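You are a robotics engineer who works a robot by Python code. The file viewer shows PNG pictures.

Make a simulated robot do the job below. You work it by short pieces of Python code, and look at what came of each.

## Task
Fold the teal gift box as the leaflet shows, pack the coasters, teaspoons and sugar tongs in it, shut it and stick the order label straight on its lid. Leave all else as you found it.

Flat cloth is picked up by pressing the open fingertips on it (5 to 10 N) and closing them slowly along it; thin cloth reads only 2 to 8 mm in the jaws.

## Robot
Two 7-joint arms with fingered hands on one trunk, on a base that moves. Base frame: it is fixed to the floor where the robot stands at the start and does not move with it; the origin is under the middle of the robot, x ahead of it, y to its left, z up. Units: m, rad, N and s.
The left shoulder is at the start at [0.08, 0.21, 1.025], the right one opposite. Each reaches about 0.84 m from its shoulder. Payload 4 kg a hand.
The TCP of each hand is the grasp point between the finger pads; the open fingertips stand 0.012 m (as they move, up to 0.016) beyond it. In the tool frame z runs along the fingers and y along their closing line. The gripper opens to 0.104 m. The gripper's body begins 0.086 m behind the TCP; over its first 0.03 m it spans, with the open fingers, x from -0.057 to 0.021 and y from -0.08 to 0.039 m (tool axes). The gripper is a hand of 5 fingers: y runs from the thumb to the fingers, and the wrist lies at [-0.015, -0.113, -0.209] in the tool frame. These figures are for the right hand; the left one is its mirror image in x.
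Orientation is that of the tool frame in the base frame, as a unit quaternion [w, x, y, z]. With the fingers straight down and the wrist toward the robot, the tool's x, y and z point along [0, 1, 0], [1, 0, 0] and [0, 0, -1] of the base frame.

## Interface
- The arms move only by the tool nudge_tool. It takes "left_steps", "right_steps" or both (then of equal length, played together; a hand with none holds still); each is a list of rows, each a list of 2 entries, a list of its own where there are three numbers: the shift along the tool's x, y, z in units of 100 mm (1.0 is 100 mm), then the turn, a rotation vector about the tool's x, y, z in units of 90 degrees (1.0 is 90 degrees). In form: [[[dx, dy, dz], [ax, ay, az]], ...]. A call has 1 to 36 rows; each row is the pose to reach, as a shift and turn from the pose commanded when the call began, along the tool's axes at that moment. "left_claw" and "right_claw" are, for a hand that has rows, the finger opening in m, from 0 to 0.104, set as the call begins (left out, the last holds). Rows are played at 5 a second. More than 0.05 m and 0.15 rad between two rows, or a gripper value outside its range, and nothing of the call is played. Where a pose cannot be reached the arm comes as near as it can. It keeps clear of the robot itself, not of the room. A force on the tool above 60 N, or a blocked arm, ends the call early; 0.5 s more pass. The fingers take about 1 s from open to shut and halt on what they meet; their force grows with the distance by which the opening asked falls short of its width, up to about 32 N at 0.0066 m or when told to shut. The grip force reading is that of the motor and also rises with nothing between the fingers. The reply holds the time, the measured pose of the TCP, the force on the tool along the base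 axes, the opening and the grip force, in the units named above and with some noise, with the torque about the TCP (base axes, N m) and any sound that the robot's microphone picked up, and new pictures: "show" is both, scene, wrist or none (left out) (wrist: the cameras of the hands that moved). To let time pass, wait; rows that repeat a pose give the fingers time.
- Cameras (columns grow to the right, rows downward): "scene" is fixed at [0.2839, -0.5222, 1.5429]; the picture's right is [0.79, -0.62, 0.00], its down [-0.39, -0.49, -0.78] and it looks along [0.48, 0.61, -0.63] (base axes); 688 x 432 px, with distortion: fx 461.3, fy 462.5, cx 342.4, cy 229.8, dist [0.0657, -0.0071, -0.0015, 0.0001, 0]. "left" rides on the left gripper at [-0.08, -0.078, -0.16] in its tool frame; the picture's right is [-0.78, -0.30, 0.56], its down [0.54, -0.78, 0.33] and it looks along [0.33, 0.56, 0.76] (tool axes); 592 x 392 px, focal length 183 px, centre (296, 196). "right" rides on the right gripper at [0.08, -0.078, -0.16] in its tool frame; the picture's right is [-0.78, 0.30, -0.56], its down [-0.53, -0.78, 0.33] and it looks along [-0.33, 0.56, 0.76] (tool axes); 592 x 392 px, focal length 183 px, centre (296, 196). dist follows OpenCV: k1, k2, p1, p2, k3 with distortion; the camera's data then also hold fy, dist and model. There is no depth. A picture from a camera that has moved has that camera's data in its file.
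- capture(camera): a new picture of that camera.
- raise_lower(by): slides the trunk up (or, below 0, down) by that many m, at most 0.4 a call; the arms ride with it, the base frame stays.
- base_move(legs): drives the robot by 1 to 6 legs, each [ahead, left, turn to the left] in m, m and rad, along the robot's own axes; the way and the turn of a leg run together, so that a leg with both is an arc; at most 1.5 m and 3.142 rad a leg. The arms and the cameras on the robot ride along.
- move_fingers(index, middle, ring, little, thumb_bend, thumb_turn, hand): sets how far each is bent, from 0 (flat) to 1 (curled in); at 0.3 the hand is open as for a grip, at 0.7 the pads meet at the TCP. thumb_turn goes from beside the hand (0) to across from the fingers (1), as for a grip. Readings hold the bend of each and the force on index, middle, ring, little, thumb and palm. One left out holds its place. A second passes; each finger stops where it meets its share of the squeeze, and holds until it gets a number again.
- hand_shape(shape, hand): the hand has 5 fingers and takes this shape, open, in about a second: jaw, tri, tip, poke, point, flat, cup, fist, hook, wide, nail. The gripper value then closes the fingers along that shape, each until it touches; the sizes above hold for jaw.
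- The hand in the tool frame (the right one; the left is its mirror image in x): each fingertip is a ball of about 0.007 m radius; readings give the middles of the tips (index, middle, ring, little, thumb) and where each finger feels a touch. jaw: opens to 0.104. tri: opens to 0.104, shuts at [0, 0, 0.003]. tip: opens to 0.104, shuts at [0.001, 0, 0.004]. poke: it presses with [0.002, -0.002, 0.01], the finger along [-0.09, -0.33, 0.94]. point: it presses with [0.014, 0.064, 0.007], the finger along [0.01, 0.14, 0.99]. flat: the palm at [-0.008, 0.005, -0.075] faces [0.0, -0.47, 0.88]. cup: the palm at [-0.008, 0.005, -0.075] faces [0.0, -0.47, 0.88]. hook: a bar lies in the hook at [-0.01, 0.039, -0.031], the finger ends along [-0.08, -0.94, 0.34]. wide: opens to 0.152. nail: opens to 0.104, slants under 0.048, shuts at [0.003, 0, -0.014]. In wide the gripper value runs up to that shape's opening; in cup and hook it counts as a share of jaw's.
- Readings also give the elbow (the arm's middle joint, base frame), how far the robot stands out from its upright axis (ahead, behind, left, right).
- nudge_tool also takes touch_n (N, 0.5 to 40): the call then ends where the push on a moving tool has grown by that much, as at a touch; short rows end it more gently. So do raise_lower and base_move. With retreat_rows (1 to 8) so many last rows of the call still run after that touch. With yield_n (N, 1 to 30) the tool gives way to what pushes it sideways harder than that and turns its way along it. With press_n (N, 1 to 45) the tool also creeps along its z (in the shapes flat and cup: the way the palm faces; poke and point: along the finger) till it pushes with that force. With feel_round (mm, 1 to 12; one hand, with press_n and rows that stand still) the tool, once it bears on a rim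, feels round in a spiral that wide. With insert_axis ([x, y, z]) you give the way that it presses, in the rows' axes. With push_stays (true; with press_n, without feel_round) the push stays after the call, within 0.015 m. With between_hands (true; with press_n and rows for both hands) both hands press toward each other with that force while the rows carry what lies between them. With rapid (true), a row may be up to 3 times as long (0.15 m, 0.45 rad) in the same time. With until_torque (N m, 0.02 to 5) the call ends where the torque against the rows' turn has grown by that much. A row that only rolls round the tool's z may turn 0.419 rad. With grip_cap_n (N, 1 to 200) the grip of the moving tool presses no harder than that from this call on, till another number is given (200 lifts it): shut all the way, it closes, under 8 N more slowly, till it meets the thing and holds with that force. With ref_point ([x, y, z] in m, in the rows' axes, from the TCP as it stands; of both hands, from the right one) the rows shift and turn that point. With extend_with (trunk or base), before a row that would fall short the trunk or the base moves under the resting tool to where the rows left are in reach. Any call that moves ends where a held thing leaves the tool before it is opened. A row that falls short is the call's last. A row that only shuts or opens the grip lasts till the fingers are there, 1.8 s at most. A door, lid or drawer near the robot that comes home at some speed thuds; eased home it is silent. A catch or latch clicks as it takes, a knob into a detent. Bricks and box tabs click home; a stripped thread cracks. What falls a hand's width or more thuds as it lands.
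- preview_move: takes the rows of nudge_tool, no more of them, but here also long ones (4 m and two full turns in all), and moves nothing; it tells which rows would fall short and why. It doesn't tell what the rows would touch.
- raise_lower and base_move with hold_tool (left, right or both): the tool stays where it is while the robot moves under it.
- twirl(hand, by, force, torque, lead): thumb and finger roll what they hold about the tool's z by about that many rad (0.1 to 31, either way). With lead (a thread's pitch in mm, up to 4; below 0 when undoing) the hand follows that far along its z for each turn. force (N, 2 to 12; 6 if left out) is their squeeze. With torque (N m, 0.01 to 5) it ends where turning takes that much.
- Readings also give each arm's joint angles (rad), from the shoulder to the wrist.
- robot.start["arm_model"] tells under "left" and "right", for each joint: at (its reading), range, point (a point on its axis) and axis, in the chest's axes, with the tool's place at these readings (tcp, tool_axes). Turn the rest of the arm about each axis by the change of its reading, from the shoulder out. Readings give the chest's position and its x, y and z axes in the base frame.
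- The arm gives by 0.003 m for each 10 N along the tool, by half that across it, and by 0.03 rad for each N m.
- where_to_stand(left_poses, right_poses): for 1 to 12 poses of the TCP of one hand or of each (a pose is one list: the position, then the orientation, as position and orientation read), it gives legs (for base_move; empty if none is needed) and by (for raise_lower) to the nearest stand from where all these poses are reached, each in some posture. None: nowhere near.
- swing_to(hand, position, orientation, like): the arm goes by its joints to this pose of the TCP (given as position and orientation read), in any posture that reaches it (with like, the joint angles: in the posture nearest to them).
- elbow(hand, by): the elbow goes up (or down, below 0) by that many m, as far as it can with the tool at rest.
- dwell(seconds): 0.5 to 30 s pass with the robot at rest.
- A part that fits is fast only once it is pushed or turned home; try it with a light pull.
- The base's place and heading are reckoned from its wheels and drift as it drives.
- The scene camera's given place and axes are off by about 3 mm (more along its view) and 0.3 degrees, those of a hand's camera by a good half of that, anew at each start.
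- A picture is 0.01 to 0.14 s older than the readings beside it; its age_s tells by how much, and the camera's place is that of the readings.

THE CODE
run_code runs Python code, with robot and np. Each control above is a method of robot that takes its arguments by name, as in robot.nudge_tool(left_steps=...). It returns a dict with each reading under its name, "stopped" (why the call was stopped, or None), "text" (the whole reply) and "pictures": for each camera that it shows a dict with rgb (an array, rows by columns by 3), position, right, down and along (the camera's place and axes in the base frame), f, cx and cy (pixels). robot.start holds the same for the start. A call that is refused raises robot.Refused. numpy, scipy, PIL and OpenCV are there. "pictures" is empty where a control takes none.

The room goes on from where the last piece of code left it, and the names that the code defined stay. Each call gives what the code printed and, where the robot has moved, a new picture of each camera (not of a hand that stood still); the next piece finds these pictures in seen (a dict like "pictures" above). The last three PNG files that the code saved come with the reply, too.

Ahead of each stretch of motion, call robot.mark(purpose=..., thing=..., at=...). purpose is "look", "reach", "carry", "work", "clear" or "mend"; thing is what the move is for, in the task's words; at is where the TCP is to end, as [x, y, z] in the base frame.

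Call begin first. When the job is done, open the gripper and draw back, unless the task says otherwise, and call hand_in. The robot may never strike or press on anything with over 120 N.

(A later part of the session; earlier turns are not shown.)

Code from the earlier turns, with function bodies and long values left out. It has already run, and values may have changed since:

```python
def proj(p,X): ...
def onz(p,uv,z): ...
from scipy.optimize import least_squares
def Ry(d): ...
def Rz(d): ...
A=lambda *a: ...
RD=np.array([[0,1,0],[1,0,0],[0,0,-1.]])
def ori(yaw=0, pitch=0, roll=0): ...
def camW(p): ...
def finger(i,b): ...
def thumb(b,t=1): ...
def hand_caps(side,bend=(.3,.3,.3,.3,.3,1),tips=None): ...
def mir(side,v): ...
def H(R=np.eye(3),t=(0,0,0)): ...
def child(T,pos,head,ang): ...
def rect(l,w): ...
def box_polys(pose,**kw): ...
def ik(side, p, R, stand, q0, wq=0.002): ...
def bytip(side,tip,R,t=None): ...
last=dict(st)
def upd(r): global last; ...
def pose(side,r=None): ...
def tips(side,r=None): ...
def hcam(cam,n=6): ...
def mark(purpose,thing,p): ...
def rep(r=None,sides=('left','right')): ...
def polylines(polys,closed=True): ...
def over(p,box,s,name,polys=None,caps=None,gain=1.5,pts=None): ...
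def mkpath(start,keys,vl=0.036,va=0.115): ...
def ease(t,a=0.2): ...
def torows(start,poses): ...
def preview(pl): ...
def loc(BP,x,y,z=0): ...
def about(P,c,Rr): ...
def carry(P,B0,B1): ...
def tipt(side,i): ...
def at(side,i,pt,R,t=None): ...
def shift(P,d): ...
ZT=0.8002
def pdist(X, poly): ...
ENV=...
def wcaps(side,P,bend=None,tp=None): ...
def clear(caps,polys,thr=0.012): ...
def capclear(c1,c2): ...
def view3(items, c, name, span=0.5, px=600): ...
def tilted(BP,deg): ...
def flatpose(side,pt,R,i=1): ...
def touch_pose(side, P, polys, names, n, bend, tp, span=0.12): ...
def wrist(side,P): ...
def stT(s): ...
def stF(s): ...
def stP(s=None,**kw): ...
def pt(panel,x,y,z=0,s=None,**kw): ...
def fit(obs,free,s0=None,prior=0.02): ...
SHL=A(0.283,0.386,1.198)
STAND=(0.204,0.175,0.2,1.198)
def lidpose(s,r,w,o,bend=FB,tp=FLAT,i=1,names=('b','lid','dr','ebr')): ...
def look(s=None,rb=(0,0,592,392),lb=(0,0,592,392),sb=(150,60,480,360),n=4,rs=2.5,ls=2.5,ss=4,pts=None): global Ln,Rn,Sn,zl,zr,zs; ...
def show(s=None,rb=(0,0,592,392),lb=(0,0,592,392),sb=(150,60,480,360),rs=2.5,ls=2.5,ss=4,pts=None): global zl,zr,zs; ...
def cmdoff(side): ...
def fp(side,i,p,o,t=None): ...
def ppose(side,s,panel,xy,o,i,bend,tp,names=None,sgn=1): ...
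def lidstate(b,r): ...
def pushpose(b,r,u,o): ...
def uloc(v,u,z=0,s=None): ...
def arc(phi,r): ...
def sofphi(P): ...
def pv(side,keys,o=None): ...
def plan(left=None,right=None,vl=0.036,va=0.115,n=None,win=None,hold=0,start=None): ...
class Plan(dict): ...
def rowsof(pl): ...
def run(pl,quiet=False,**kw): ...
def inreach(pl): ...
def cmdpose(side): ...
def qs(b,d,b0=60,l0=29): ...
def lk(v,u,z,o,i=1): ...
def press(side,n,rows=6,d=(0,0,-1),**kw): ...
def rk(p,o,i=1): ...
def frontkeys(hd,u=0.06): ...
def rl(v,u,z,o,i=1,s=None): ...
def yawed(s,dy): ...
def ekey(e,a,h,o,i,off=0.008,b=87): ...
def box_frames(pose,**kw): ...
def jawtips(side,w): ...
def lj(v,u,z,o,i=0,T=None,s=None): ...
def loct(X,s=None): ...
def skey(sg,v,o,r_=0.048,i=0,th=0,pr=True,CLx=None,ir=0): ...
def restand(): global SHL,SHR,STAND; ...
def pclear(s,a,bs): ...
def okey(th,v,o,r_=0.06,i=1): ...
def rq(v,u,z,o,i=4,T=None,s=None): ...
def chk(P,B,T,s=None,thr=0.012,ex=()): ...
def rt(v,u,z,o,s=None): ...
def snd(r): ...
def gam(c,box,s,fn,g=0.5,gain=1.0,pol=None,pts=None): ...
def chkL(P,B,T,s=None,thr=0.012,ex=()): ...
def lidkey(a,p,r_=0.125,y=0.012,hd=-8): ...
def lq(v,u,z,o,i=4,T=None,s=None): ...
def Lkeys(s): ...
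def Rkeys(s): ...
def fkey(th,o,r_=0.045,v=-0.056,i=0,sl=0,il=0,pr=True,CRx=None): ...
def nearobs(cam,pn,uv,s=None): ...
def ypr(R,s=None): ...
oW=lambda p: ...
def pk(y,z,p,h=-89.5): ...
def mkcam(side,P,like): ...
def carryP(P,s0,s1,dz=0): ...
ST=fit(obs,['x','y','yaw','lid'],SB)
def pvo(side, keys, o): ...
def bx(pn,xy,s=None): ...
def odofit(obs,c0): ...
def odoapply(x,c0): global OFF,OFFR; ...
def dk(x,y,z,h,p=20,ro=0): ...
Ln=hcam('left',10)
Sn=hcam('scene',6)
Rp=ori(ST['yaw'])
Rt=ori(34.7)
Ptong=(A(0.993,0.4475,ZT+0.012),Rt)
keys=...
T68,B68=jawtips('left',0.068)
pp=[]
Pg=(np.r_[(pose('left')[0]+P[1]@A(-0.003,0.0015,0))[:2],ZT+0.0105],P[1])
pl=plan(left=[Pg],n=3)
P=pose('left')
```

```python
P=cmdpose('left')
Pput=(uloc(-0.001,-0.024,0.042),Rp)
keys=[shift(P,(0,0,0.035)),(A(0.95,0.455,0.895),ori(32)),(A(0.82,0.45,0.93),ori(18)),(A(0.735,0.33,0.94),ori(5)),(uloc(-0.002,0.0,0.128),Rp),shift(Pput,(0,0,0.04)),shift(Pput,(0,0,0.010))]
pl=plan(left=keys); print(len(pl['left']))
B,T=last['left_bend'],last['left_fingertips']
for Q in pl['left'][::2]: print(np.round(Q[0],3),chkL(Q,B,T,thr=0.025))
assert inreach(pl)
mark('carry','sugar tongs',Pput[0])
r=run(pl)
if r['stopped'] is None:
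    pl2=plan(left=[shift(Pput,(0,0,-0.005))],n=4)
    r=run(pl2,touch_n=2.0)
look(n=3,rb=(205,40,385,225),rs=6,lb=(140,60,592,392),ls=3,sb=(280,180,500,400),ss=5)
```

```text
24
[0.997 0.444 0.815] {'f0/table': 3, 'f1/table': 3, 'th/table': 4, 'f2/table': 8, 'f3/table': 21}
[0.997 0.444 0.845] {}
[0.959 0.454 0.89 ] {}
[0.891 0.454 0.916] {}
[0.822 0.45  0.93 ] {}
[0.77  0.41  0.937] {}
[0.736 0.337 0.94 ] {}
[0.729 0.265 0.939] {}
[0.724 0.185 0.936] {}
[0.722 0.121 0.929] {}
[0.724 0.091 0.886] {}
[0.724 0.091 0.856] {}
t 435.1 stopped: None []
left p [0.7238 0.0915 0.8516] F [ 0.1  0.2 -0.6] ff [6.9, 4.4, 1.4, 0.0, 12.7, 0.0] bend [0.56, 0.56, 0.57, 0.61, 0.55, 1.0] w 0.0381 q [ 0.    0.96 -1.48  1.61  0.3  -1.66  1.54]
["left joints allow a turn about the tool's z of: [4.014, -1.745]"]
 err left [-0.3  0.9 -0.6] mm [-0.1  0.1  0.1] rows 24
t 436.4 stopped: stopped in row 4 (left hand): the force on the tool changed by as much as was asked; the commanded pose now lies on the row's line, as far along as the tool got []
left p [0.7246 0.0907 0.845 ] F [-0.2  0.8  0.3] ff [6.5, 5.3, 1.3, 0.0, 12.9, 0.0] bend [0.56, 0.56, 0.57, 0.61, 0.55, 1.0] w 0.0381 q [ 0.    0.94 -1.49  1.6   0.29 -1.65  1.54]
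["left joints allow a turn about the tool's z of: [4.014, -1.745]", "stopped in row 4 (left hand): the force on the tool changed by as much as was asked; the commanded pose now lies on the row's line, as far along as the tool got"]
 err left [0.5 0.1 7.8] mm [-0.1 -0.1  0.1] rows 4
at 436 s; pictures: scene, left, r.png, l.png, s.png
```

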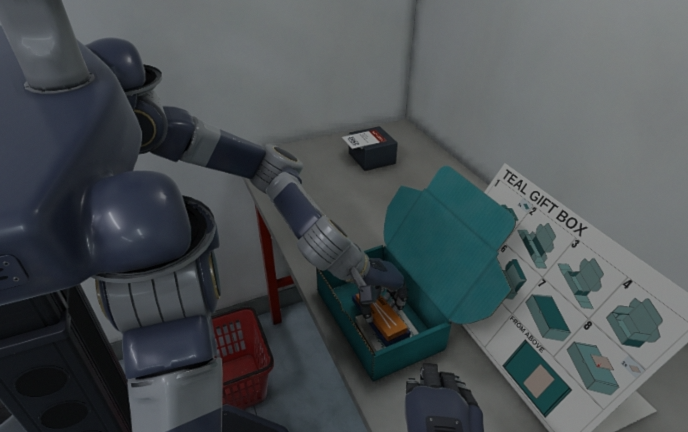

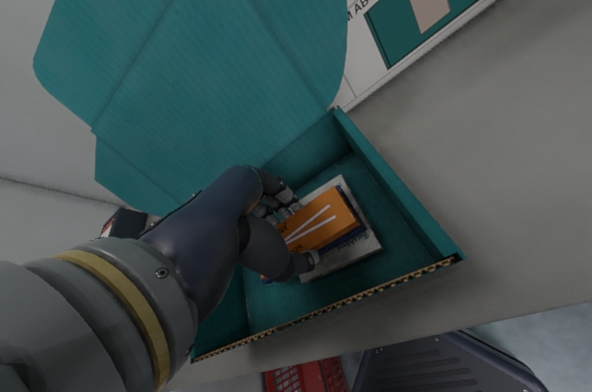

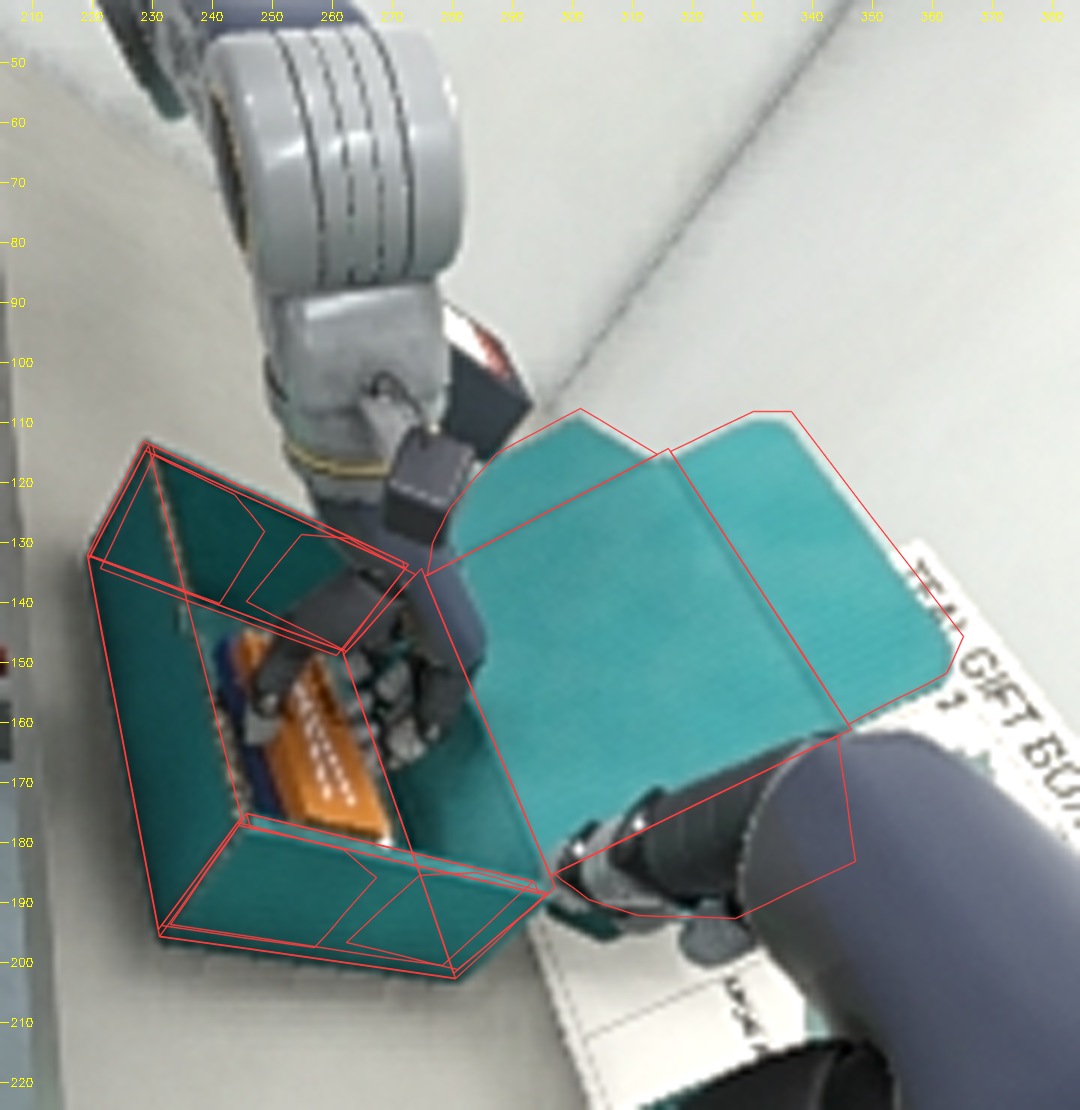

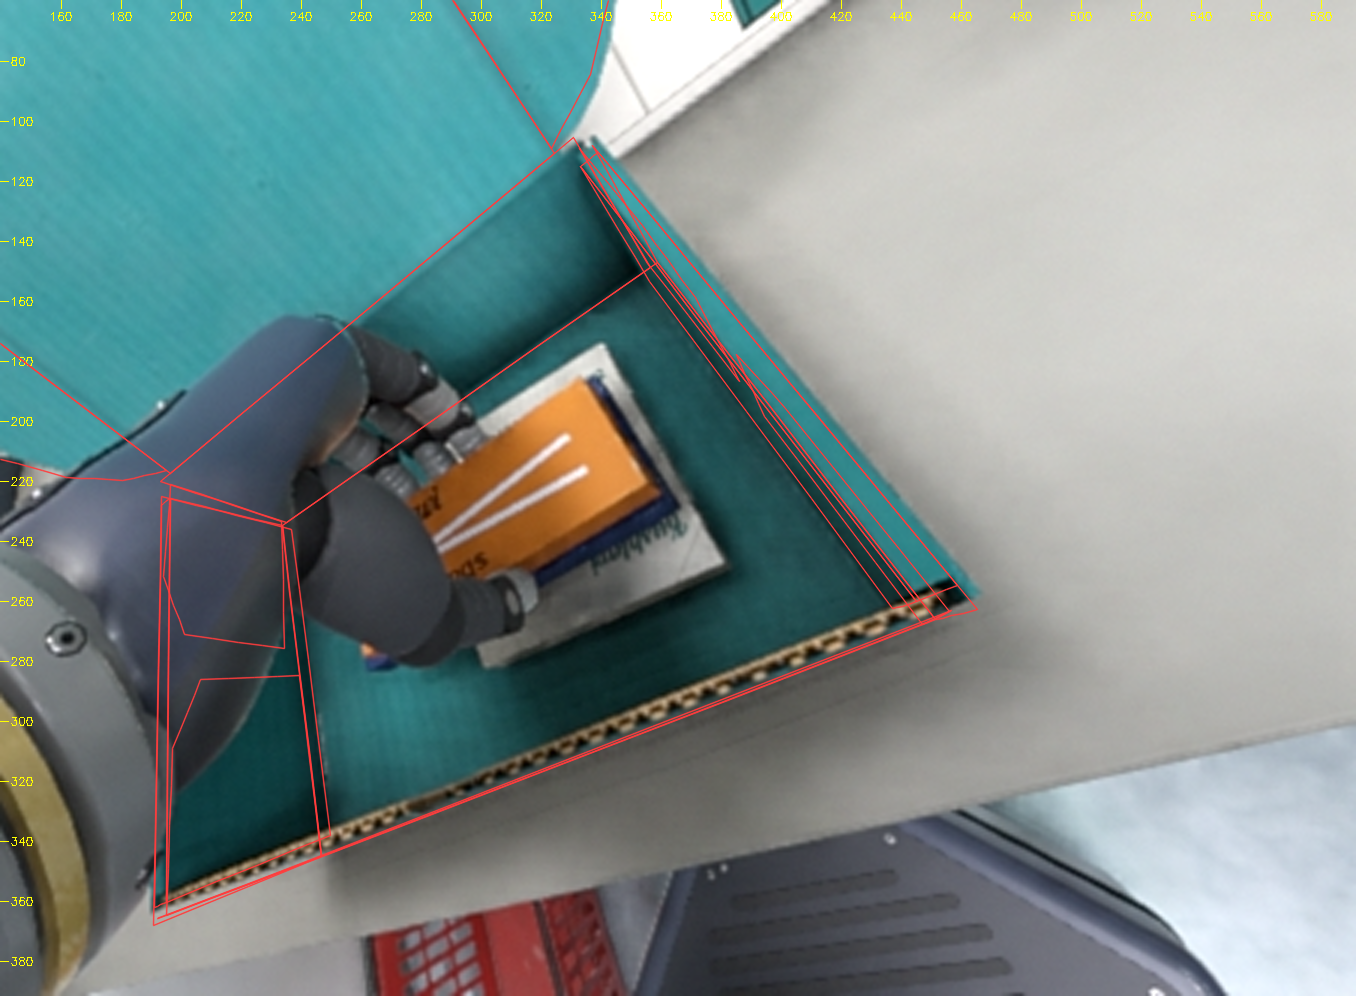

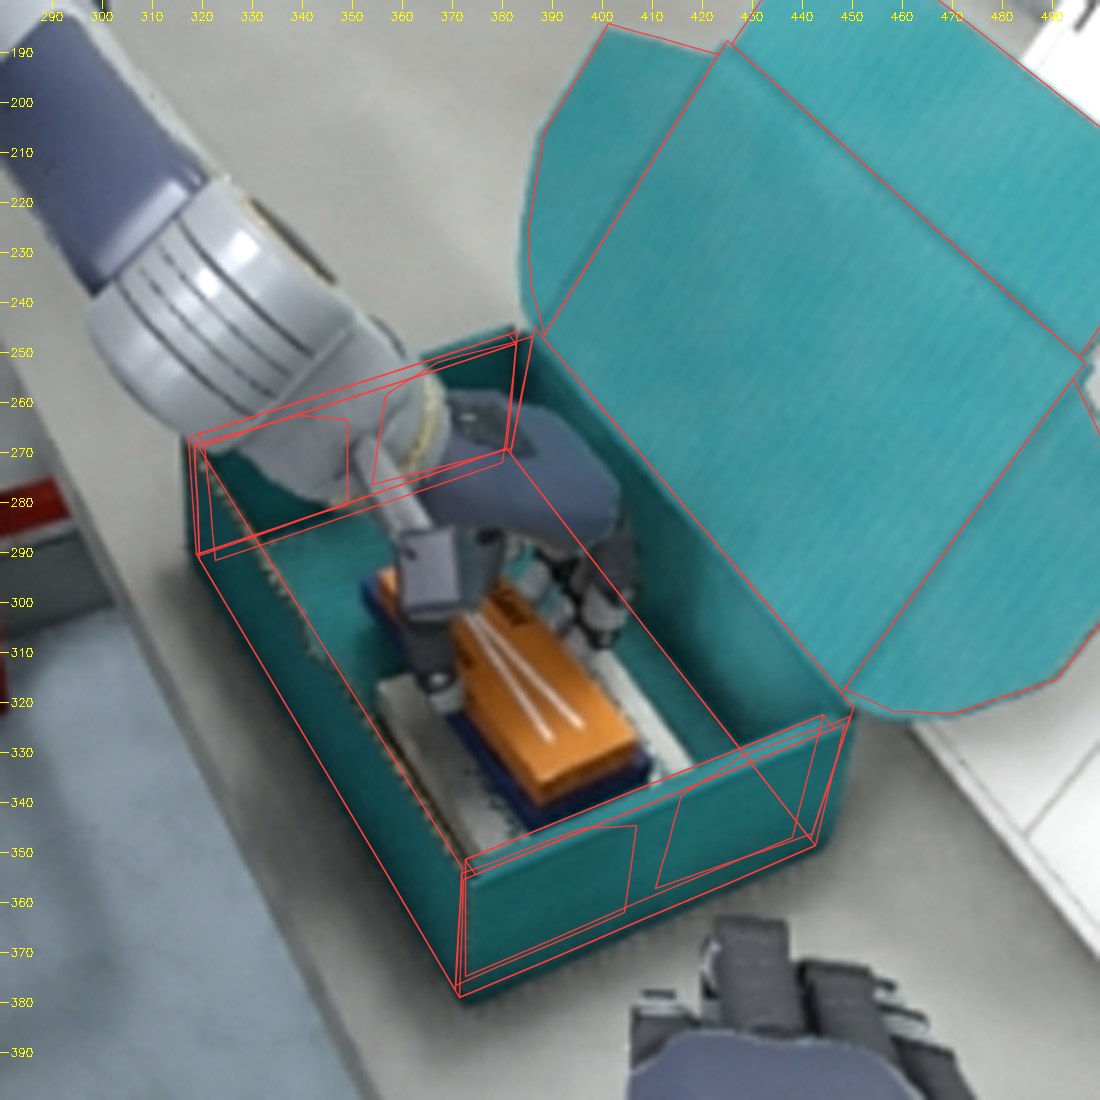

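```python
print(ENV.keys())
for w in (0.0,0.05):
    T,B=jawtips('left',w)
    for n,a,b,r in hand_caps('left',B,T):
        if n in('f1','th','cam') or not n.startswith('f'): print(w,n,np.round(a,3),np.round(b,3),r)
print(np.round(stF(ST)['tuck'][0],3)); print(np.round(stF(ST)['dl'][0],3)); print(np.round(stF(ST)['dr'][0],3));print(np.round(stF(ST)['lid'][0],3))
print([ (j['range']) for j in robot.start['arm_model']['left']['joints']] if 'joints' in robot.start['arm_model']['left'] else robot.start['arm_model']['left'])
gam(Ln,(0,0,400,260),3.5,'l.png',g=0.6,gain=1.4,pol=stP())
```

```text
dict_keys(['table', 'tedge', 'leaf', 'disp', 'wallL', 'wallB', 'gusset', 'foot'])
0.0 palm [-0.008  0.027 -0.074] [ 0.    -0.04  -0.118] 0.0145
0.0 f1 [ 0.011  0.033 -0.074] [ 0.011  0.02  -0.033] 0.009
0.0 f1 [ 0.011  0.02  -0.033] [ 0.011  0.012 -0.01 ] 0.008
0.0 f1 [ 0.011  0.012 -0.01 ] [0.011 0.007 0.004] 0.007
0.0 palm [ 0.011  0.029 -0.078] [ 0.011 -0.04  -0.118] 0.0145
0.0 palm [ 0.029  0.027 -0.079] [ 0.02  -0.04  -0.118] 0.0145
0.0 palm [ 0.046  0.022 -0.082] [ 0.03  -0.04  -0.118] 0.0145
0.0 th [-0.    -0.03  -0.095] [-0.    -0.02  -0.051] 0.015
0.0 th [-0.    -0.02  -0.051] [-0.    -0.011 -0.012] 0.009
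0.0 th [-0.    -0.011 -0.012] [-0.    -0.008  0.003] 0.0075
0.0 wrist [ 0.04  -0.113 -0.209] [-0.01  -0.113 -0.209] 0.048
0.0 cam [-0.08  -0.08  -0.163] [-0.085 -0.088 -0.175] 0.021
0.05 palm [-0.008  0.027 -0.074] [ 0.    -0.04  -0.118] 0.0145
0.05 f1 [ 0.011  0.033 -0.074] [ 0.011  0.033 -0.033] 0.009
0.05 f1 [ 0.011  0.033 -0.033] [ 0.011  0.032 -0.01 ] 0.008
0.05 f1 [ 0.011  0.032 -0.01 ] [0.011 0.032 0.004] 0.007
0.05 palm [ 0.011  0.029 -0.078] [ 0.011 -0.04  -0.118] 0.0145
0.05 palm [ 0.029  0.027 -0.079] [ 0.02  -0.04  -0.118] 0.0145
0.05 palm [ 0.046  0.022 -0.082] [ 0.03  -0.04  -0.118] 0.0145
0.05 th [-0.    -0.03  -0.095] [-0.    -0.031 -0.051] 0.015
0.05 th [-0.    -0.031 -0.051] [-0.    -0.033 -0.012] 0.009
0.05 th [-0.    -0.033 -0.012] [-0.    -0.033  0.003] 0.0075
0.05 wrist [ 0.04  -0.113 -0.209] [-0.01  -0.113 -0.209] 0.048
0.05 cam [-0.08  -0.08  -0.163] [-0.085 -0.088 -0.175] 0.021
[[ 0.516 -0.029 -0.856  0.888]
 [ 0.015  1.    -0.025  0.119]
 [ 0.857  0.     0.516  1.009]
 [ 0.     0.     0.     1.   ]]
[[-0.032 -0.505 -0.863  0.807]
 [ 0.999 -0.015 -0.029  0.228]
 [ 0.002 -0.863  0.505  0.875]
 [ 0.     0.     0.     1.   ]]
[[-0.029  0.505 -0.863  0.813]
 [-0.999  0.015  0.042  0.006]
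 [ 0.034  0.863  0.504  0.875]
 [ 0.     0.     0.     1.   ]]
[[ 0.505 -0.029 -0.863  0.81 ]
 [ 0.015  1.    -0.025  0.117]
 [ 0.863  0.     0.505  0.875]
 [ 0.     0.     0.     1.   ]]
{'at': [1.27165, 1.25611, -0.56985, 1.99439, 1.27479, -2.01289, 0.32777], 'range': [[-1.8675, 1.8675], [-1.15192, 2.16421], [-2.56563, 2.56563], [0.03491, 2.56563], [-2.86234, 2.86234], [-2.00713, 2.00713], [-3.00197, 3.00197]], 'point': [[0.0773, 0.2084, 0.0706], [0.0775, 0.2085, 0.0006], [0.1028, 0.2903, -0.0271], [0.15, 0.4794, -0.1077], [0.1806, 0.434, -0.0264], [0.2668, 0.3743, 0.1486], [0.3092, 0.3744, 0.0929]], 'axis': [[-0.0024, -0.0015, 1.0], [0.9556, -0.2947, 0.0019], [-0.281, -0.9091, 0.3075], [0.7566, -0.4069, -0.5118], [-0.4227, 0.2927, -0.8577], [-0.2564, -0.9464, -0.1966], [-0.6048, -0.0016, 0.7963]], 'slides': [False, False, False, False, False, False, False], 'tcp': [0.3811, 0.3597, -0.0602], 'tool_axes': [[0.0, 1.0, 0.0019], [1.0, 0.0, 0.0038], [0.0038, 0.0019, -1.0]]}
at 436 s; pictures: l.png
```

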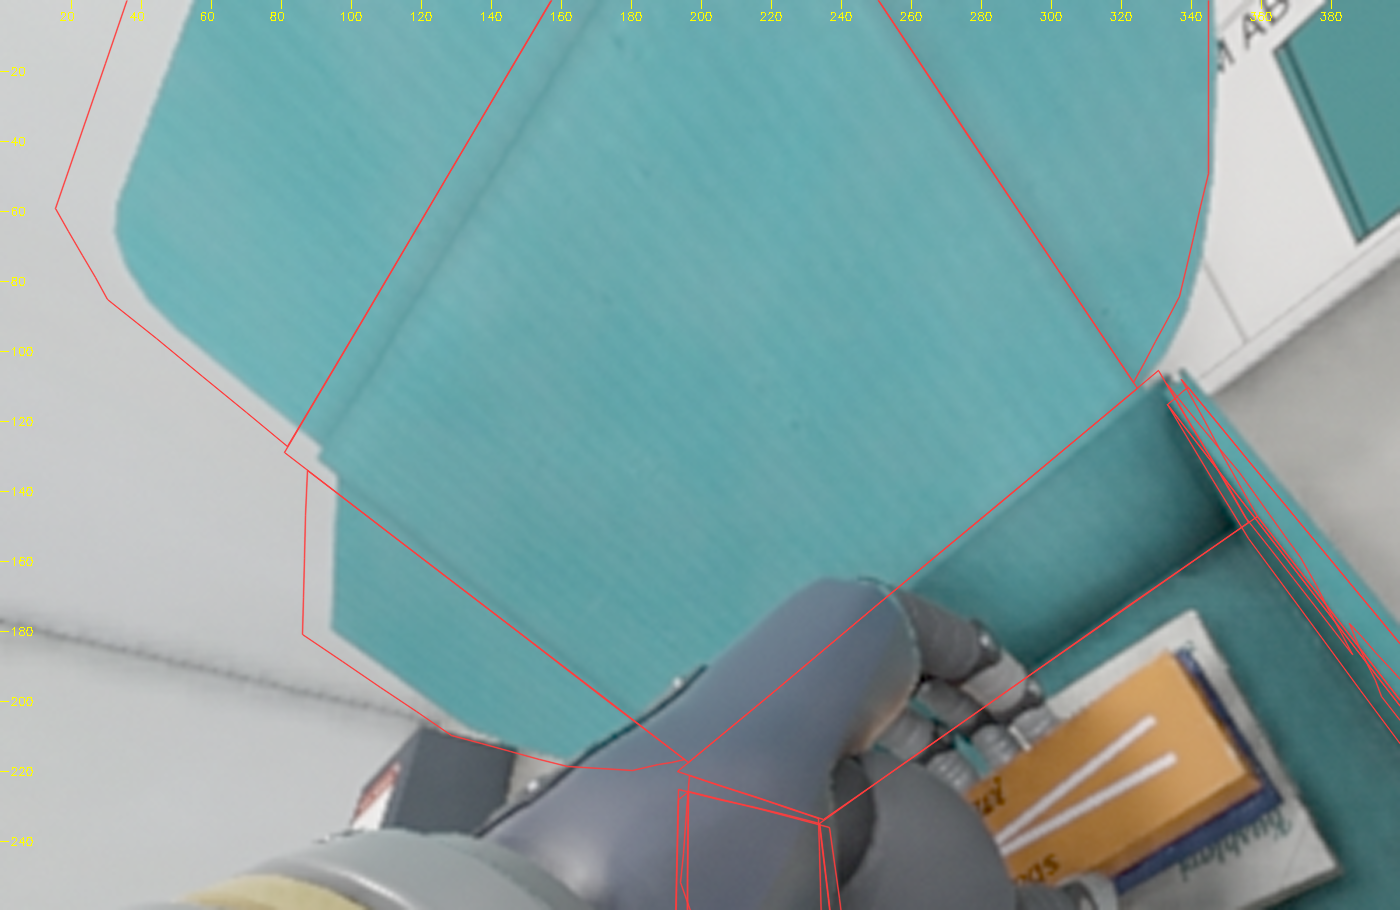

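```python
Sn=hcam('scene',8); Rn=hcam('right',8)
gam(Sn,(375,155,535,335),7,'s.png',g=0.6,gain=1.4,pol=stP())
gam(Rn,(205,95,385,225),8,'r.png',g=0.6,gain=1.2,pol=stP())
print(Rn['position'],Rn['along'],pose('right')[0]+pose('right')[1]@A(0.08,-0.078,-0.16)); print(last['chest position'])
```

```text
[ 0.463  -0.2882  1.1348] [ 0.6748  0.5146 -0.5291] [ 0.4603 -0.2898  1.1353]
[0.3308, 0.0922, 1.196]
at 436 s; pictures: s.png, r.png
```

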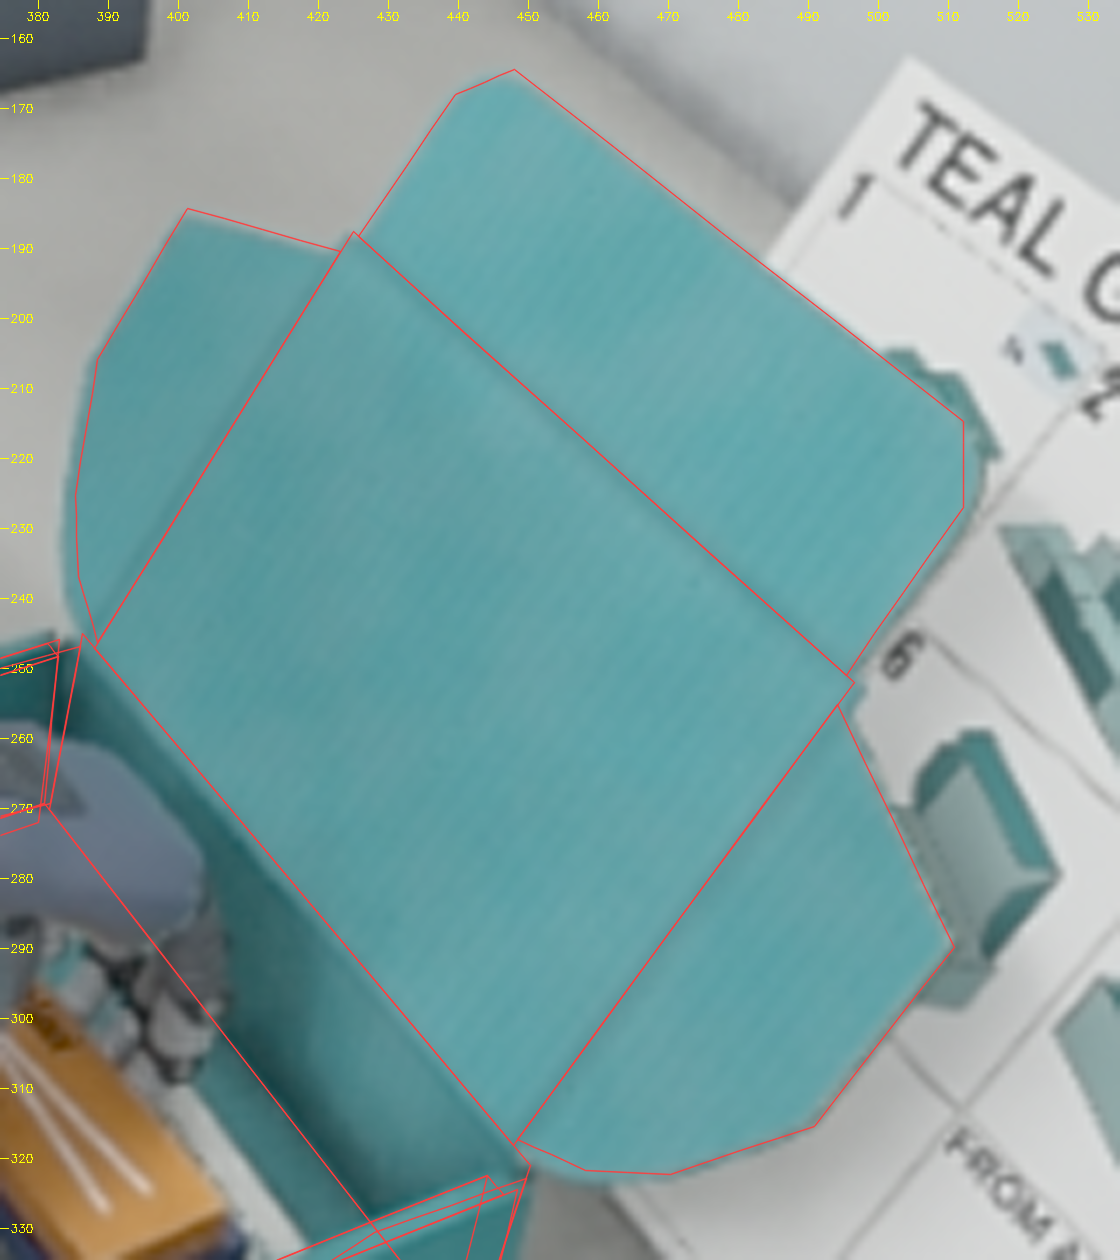

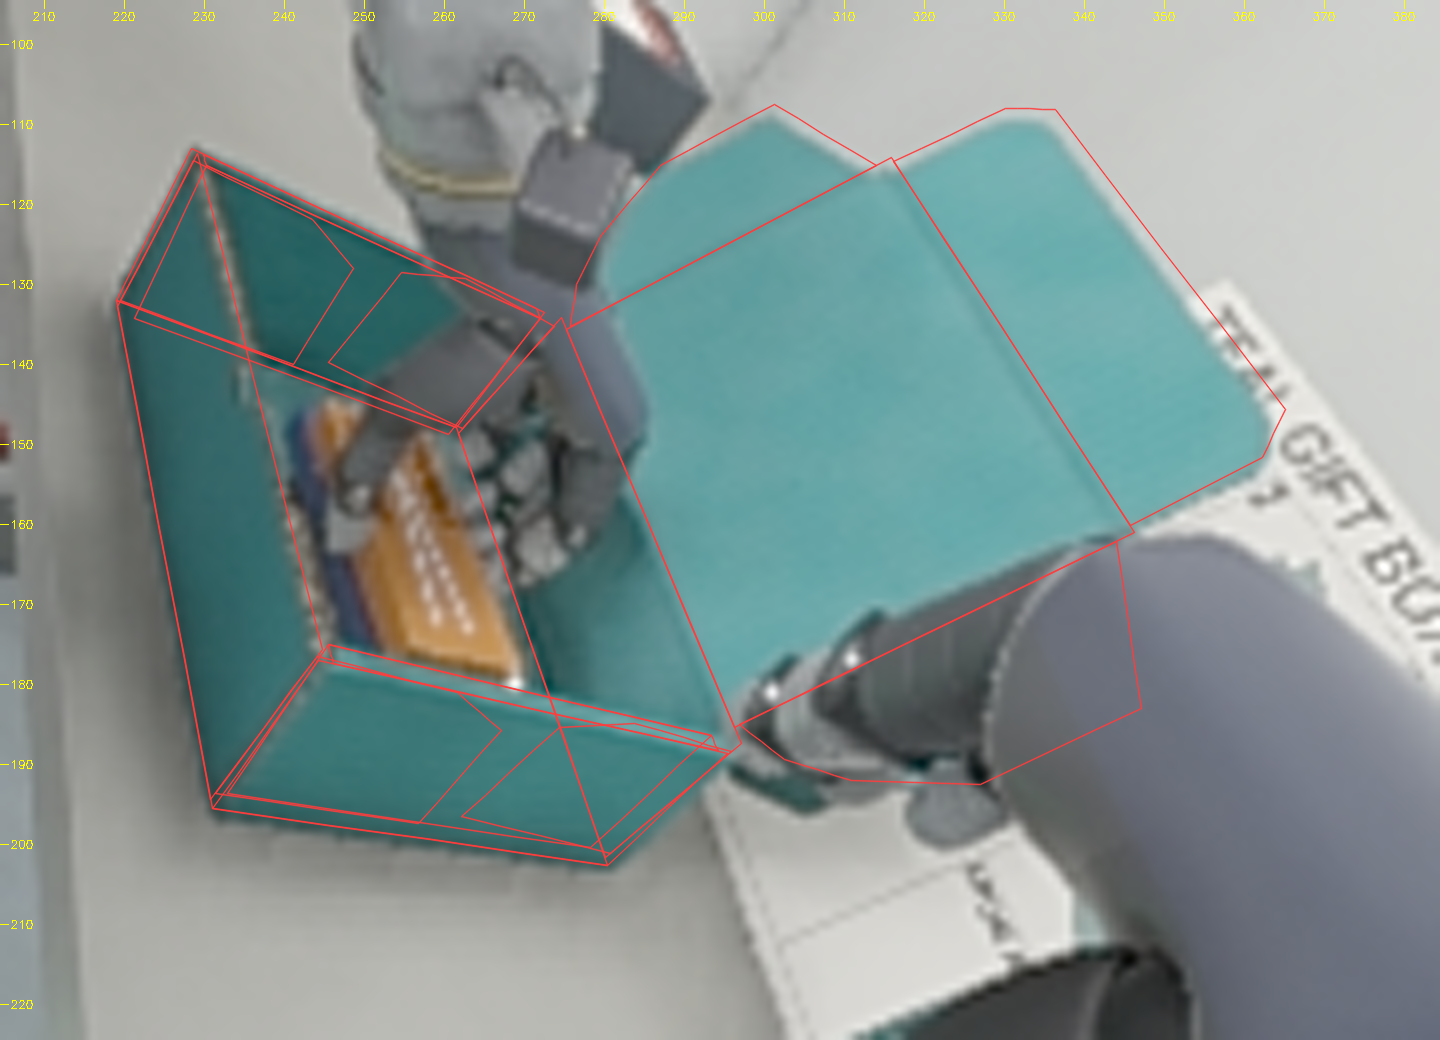

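```python
def tfcam(c,x,c0):
    R=Rz(x[2]); q=dict(c); q['position']=R@(c['position']-c0)+c0+A(x[0],x[1],0)*1e-3
    for k in ('right','down','along'): q[k]=R@c[k]
    return q
ob=[('S','dl',(0.065,-0.125),(401,185)),('S','lid',(0.155,0.111),(425,188)),('S','lid',(0.155,-0.111),(498,252.5)),('S','dr',(0.065,0.125),(511,290)),('S','dr',(0.065,0.068),(491,315.5)),
('S','floor',(-0.0795,-0.1235),(371.5,380)),('S','floor',(0.0795,-0.1235),(443,349)),('S','floor',(-0.0795,0.1235),(317,291)),
('R','dl',(0.065,-0.125),(301,109.5)),('R','lid',(0.155,0.111),(315,116)),('R','floor',(-0.0795,0.1235),(219,132.5)),('R','floor',(-0.0795,-0.1235),(231,197)),('R','floor',(0.0795,-0.1235),(281,203.5)),
('L','lid',(0.155,0.111),(91,129)),('L','dl',(0.065,-0.125),(94.5,179)),('L','orr',(0.072,-0.0795),(466,257)),('L','orr',(0.072,0.0795),(338,105)),('L','lid',(0,-0.111),(326,110))]
c0=A(STAND[0],STAND[1],0)
def bund(ob,free,useL=True,pr=True):
    s=dict(ST); sc=np.array([0.001 if k in('x','y') else 1. for k in free]); x0=np.r_[np.array([s[k] for k in free])/sc,0,0,0,0]
    def res(x):
        s.update(zip(free,x[:len(free)]*sc)); Fr=stF(s); od=x[-4:-1]; dl=x[-1]*1e-3
        C={'S':Sn,'R':tfcam(Rn,od,c0),'L':tfcam(Ln,od,c0)}; r=[]
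        for c,pn,xy,uv in ob:
            T=Fr[pn][0]; X=T[:3,:3]@A(xy[0],xy[1],0)+T[:3,3]
            if pn in('dl','dr') and abs(xy[1])>0.1 or (pn=='lid' and xy[0]>0.1) or pn=='tuck': X=X+Fr['lid'][0][:3,0]*dl
            r+=list((proj(C[c],X)[0]-A(*uv))*(0.5 if c=='L' else 1))
        return np.r_[r,0.03*(x-x0)[:-4],0.1*x[-4:-2],1*x[-2],(0.1 if useL else 100)*x[-1]]
    o=least_squares(res,x0,loss='soft_l1',f_scale=2.); r=res(o.x)[:2*len(ob)].reshape(-1,2)
    print({k:round(float(s[k]),4 if k in('x','y') else 1) for k in free},'odo',np.round(o.x[-4:-1],2),'dL',round(o.x[-1],1)); print(np.round(np.linalg.norm(r,axis=1),1))
    return s,o.x[-4:-1]
print(np.round(bx('orr',(0.072,-0.0795)),3))
s1,od=bund(ob,['x','y','yaw','b','lid','dl','dr'])
s2,od2=bund(ob,['x','y','yaw','b','lid','dl','dr'],useL=False)
```

```text
[ 0.649 -0.01   0.873]
{'x': 0.7232, 'y': 0.1151, 'yaw': 2.3, 'b': 86.4, 'lid': -30.6, 'dl': -1.3, 'dr': 3.9} odo [-2.88 -0.42  0.33] dL -0.6
[0.8 1.  0.7 0.5 0.6 0.2 0.7 0.3 0.4 1.  0.4 0.5 0.6 0.5 0.5 0.5 0.7 0.2]
{'x': 0.7231, 'y': 0.1151, 'yaw': 2.4, 'b': 87.1, 'lid': -31.6, 'dl': -1.5, 'dr': 3.6} odo [-2.96 -0.41  0.33] dL -0.0
[0.7 1.  0.6 0.7 0.6 0.3 0.7 0.3 0.4 1.1 0.5 0.6 0.6 0.6 0.5 0.5 0.7 0.3]
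at 436 s; pictures: none, as the robot has not moved
```

```python
ST.update(s1); odoapply(od,c0); Rn=tfcam(Rn,od,c0); Ln=tfcam(Ln,od,c0)
def theta(s=None):
    s=s or ST; return 180-s['b']-s['lid']
print(theta())
def tkpose(psi,pitch,d=0.035,y=0.012,s=None,head=0):
    s={**(s or ST),'tuck':psi}; T=stF(s)['tuck'][0]; X=T[:3,:3]@A(d,y,0)+T[:3,3]
    R=ori(s['yaw'])if head==0 else None
    R=Rz(s['yaw'])@Ry(-pitch)@Rz(head)@RD
    return (X-R@A(0,0,0.003),R)
sch=[(0,-14),(8,4),(20,20),(45,35),(75,52),(95,62),(112,70)]
Bk=[tkpose(a,b) for a,b in sch]
T0,B0=jawtips('left',0.003); T60,B60=jawtips('left',0.06)
for (a,b),Q in zip(sch,Bk): print(a,b,np.round(Q[0],3),'wrist',np.round(wrist('left',Q),3),round(np.linalg.norm(wrist('left',Q)-SHL),3),chkL(Q,B0,T0,{**ST,'tuck':a},thr=0.02))
P=cmdpose('left')
hov=tkpose(0,-14,d=0.095)
keysB=[shift(P,(0,0,0.05)),(A(0.755,0.11,1.01),ori(2,-4)),(A(0.85,0.125,1.09),ori(2,-10)),shift(hov,(-0.008,0,0.003)),tkpose(0,-14,d=0.066)]
pl=plan(left=keysB); print(len(pl['left']))
for Q in pl['left'][::2]+[Bk[0]]: print(np.round(Q[0],3),chkL(Q,B60,T60,thr=0.025))
print(pv('left',keysB+Bk))
```

```text
stand [0.294 0.176 0.367 1.196]
124.16392590381817
0 -14 [0.913 0.135 1.035] wrist [0.853 0.147 1.265] 0.541 {'f3/tuck': -5, 'f2/tuck': -2, 'f0/tuck': -1, 'f1/tuck': -1, 'th/tuck': 1}
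8 4 [0.907 0.135 1.038] wrist [0.78  0.144 1.238] 0.476 {'f2/tuck': -7, 'f3/tuck': -7, 'f0/tuck': -7, 'f1/tuck': -6, 'th/tuck': 1}
20 20 [0.9   0.134 1.04 ] wrist [0.722 0.142 1.198] 0.426 {'f1/tuck': -8, 'f0/tuck': -8, 'f2/tuck': -8, 'f3/tuck': -7, 'th/tuck': 0}
45 35 [0.884 0.134 1.04 ] wrist [0.671 0.14  1.147] 0.39 {'f3/tuck': -7, 'f2/tuck': -4, 'f0/tuck': -3, 'f1/tuck': -3, 'th/tuck': 1}
75 52 [0.867 0.133 1.032] wrist [0.632 0.138 1.071] 0.38 {'f3/tuck': 0, 'f0/tuck': 2, 'f1/tuck': 2, 'f2/tuck': 2, 'th/tuck': 2}
95 62 [0.859 0.133 1.022] wrist [0.621 0.138 1.02 ] 0.393 {'f0/tuck': 2, 'f1/tuck': 2, 'th/tuck': 2, 'f2/tuck': 2, 'f3/tuck': 4}
112 70 [0.855 0.132 1.012] wrist [0.62  0.138 0.977] 0.414 {'f1/tuck': 1, 'f0/tuck': 1, 'th/tuck': 1, 'f2/tuck': 3, 'f3/tuck': 6}
15
[0.722 0.093 0.851] {}
[0.721 0.094 0.897] {}
[0.735 0.102 0.966] {}
[0.764 0.112 1.025] {}
[0.817 0.12  1.079] {}
[0.886 0.13  1.09 ] {'f1/tuck': 16, 'f0/tuck': 16, 'f2/tuck': 19}
[0.938 0.136 1.086] {}
[0.93  0.136 1.061] {}
[0.913 0.135 1.035] {'f0/tuck': 14, 'f3/tuck': 15, 'f2/tuck': 16, 'f1/tuck': 16}
every row is in reach
at 436 s; pictures: scene
```

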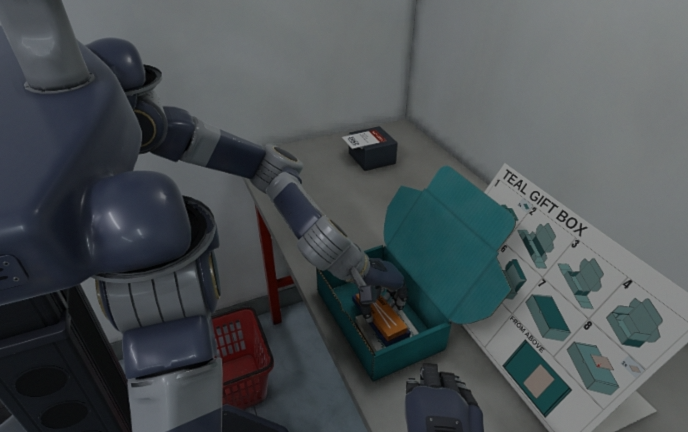

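```python
sch=[(0,-18),(10,3),(22,15),(45,32),(75,50),(95,61),(112,70)]
Bk=[tkpose(a,b) for a,b in sch]
mark('clear','sugar tongs',keysB[0][0])
P=pose('left'); r=run(Plan({'left':[P]*2}),left_claw=0.06,quiet=True)
P=cmdpose('left')
hov=tkpose(0,-18,d=0.098)
keysB=[shift(P,(0,0,0.05)),(A(0.755,0.11,1.015),ori(2,-5)),(A(0.85,0.125,1.097),ori(2,-13)),shift(hov,(-0.008,0,0.003)),tkpose(0,-18,d=0.068),Bk[0]]
pl=plan(left=keysB); assert inreach(pl)
mark('reach','tuck flap of the gift box',Bk[0][0])
r=run(pl)
look(n=4,rb=(205,40,425,225),rs=6,lb=(100,100,592,392),ls=3,sb=(300,60,560,400),ss=4,pts=tips('left'))
```

```text
t 441.4 stopped: None []
left p [0.9138 0.1342 1.0351] F [ 0.4 -0.1  0.7] ff [0.1, 0.0, 0.0, 0.0, 0.0, 0.1] bend [0.47, 0.47, 0.47, 0.47, 0.47, 0.99] w 0.06 q [-0.13  1.55 -1.09  0.69  0.94 -1.62  0.77]
["left joints allow a turn about the tool's z of: [1.222, -0.524]"]
 err left [ 1.  -0.6 -0. ] mm [ 0.2 -0.1 -0.2] rows 16
at 441 s; pictures: scene, left, r.png, l.png, s.png
```

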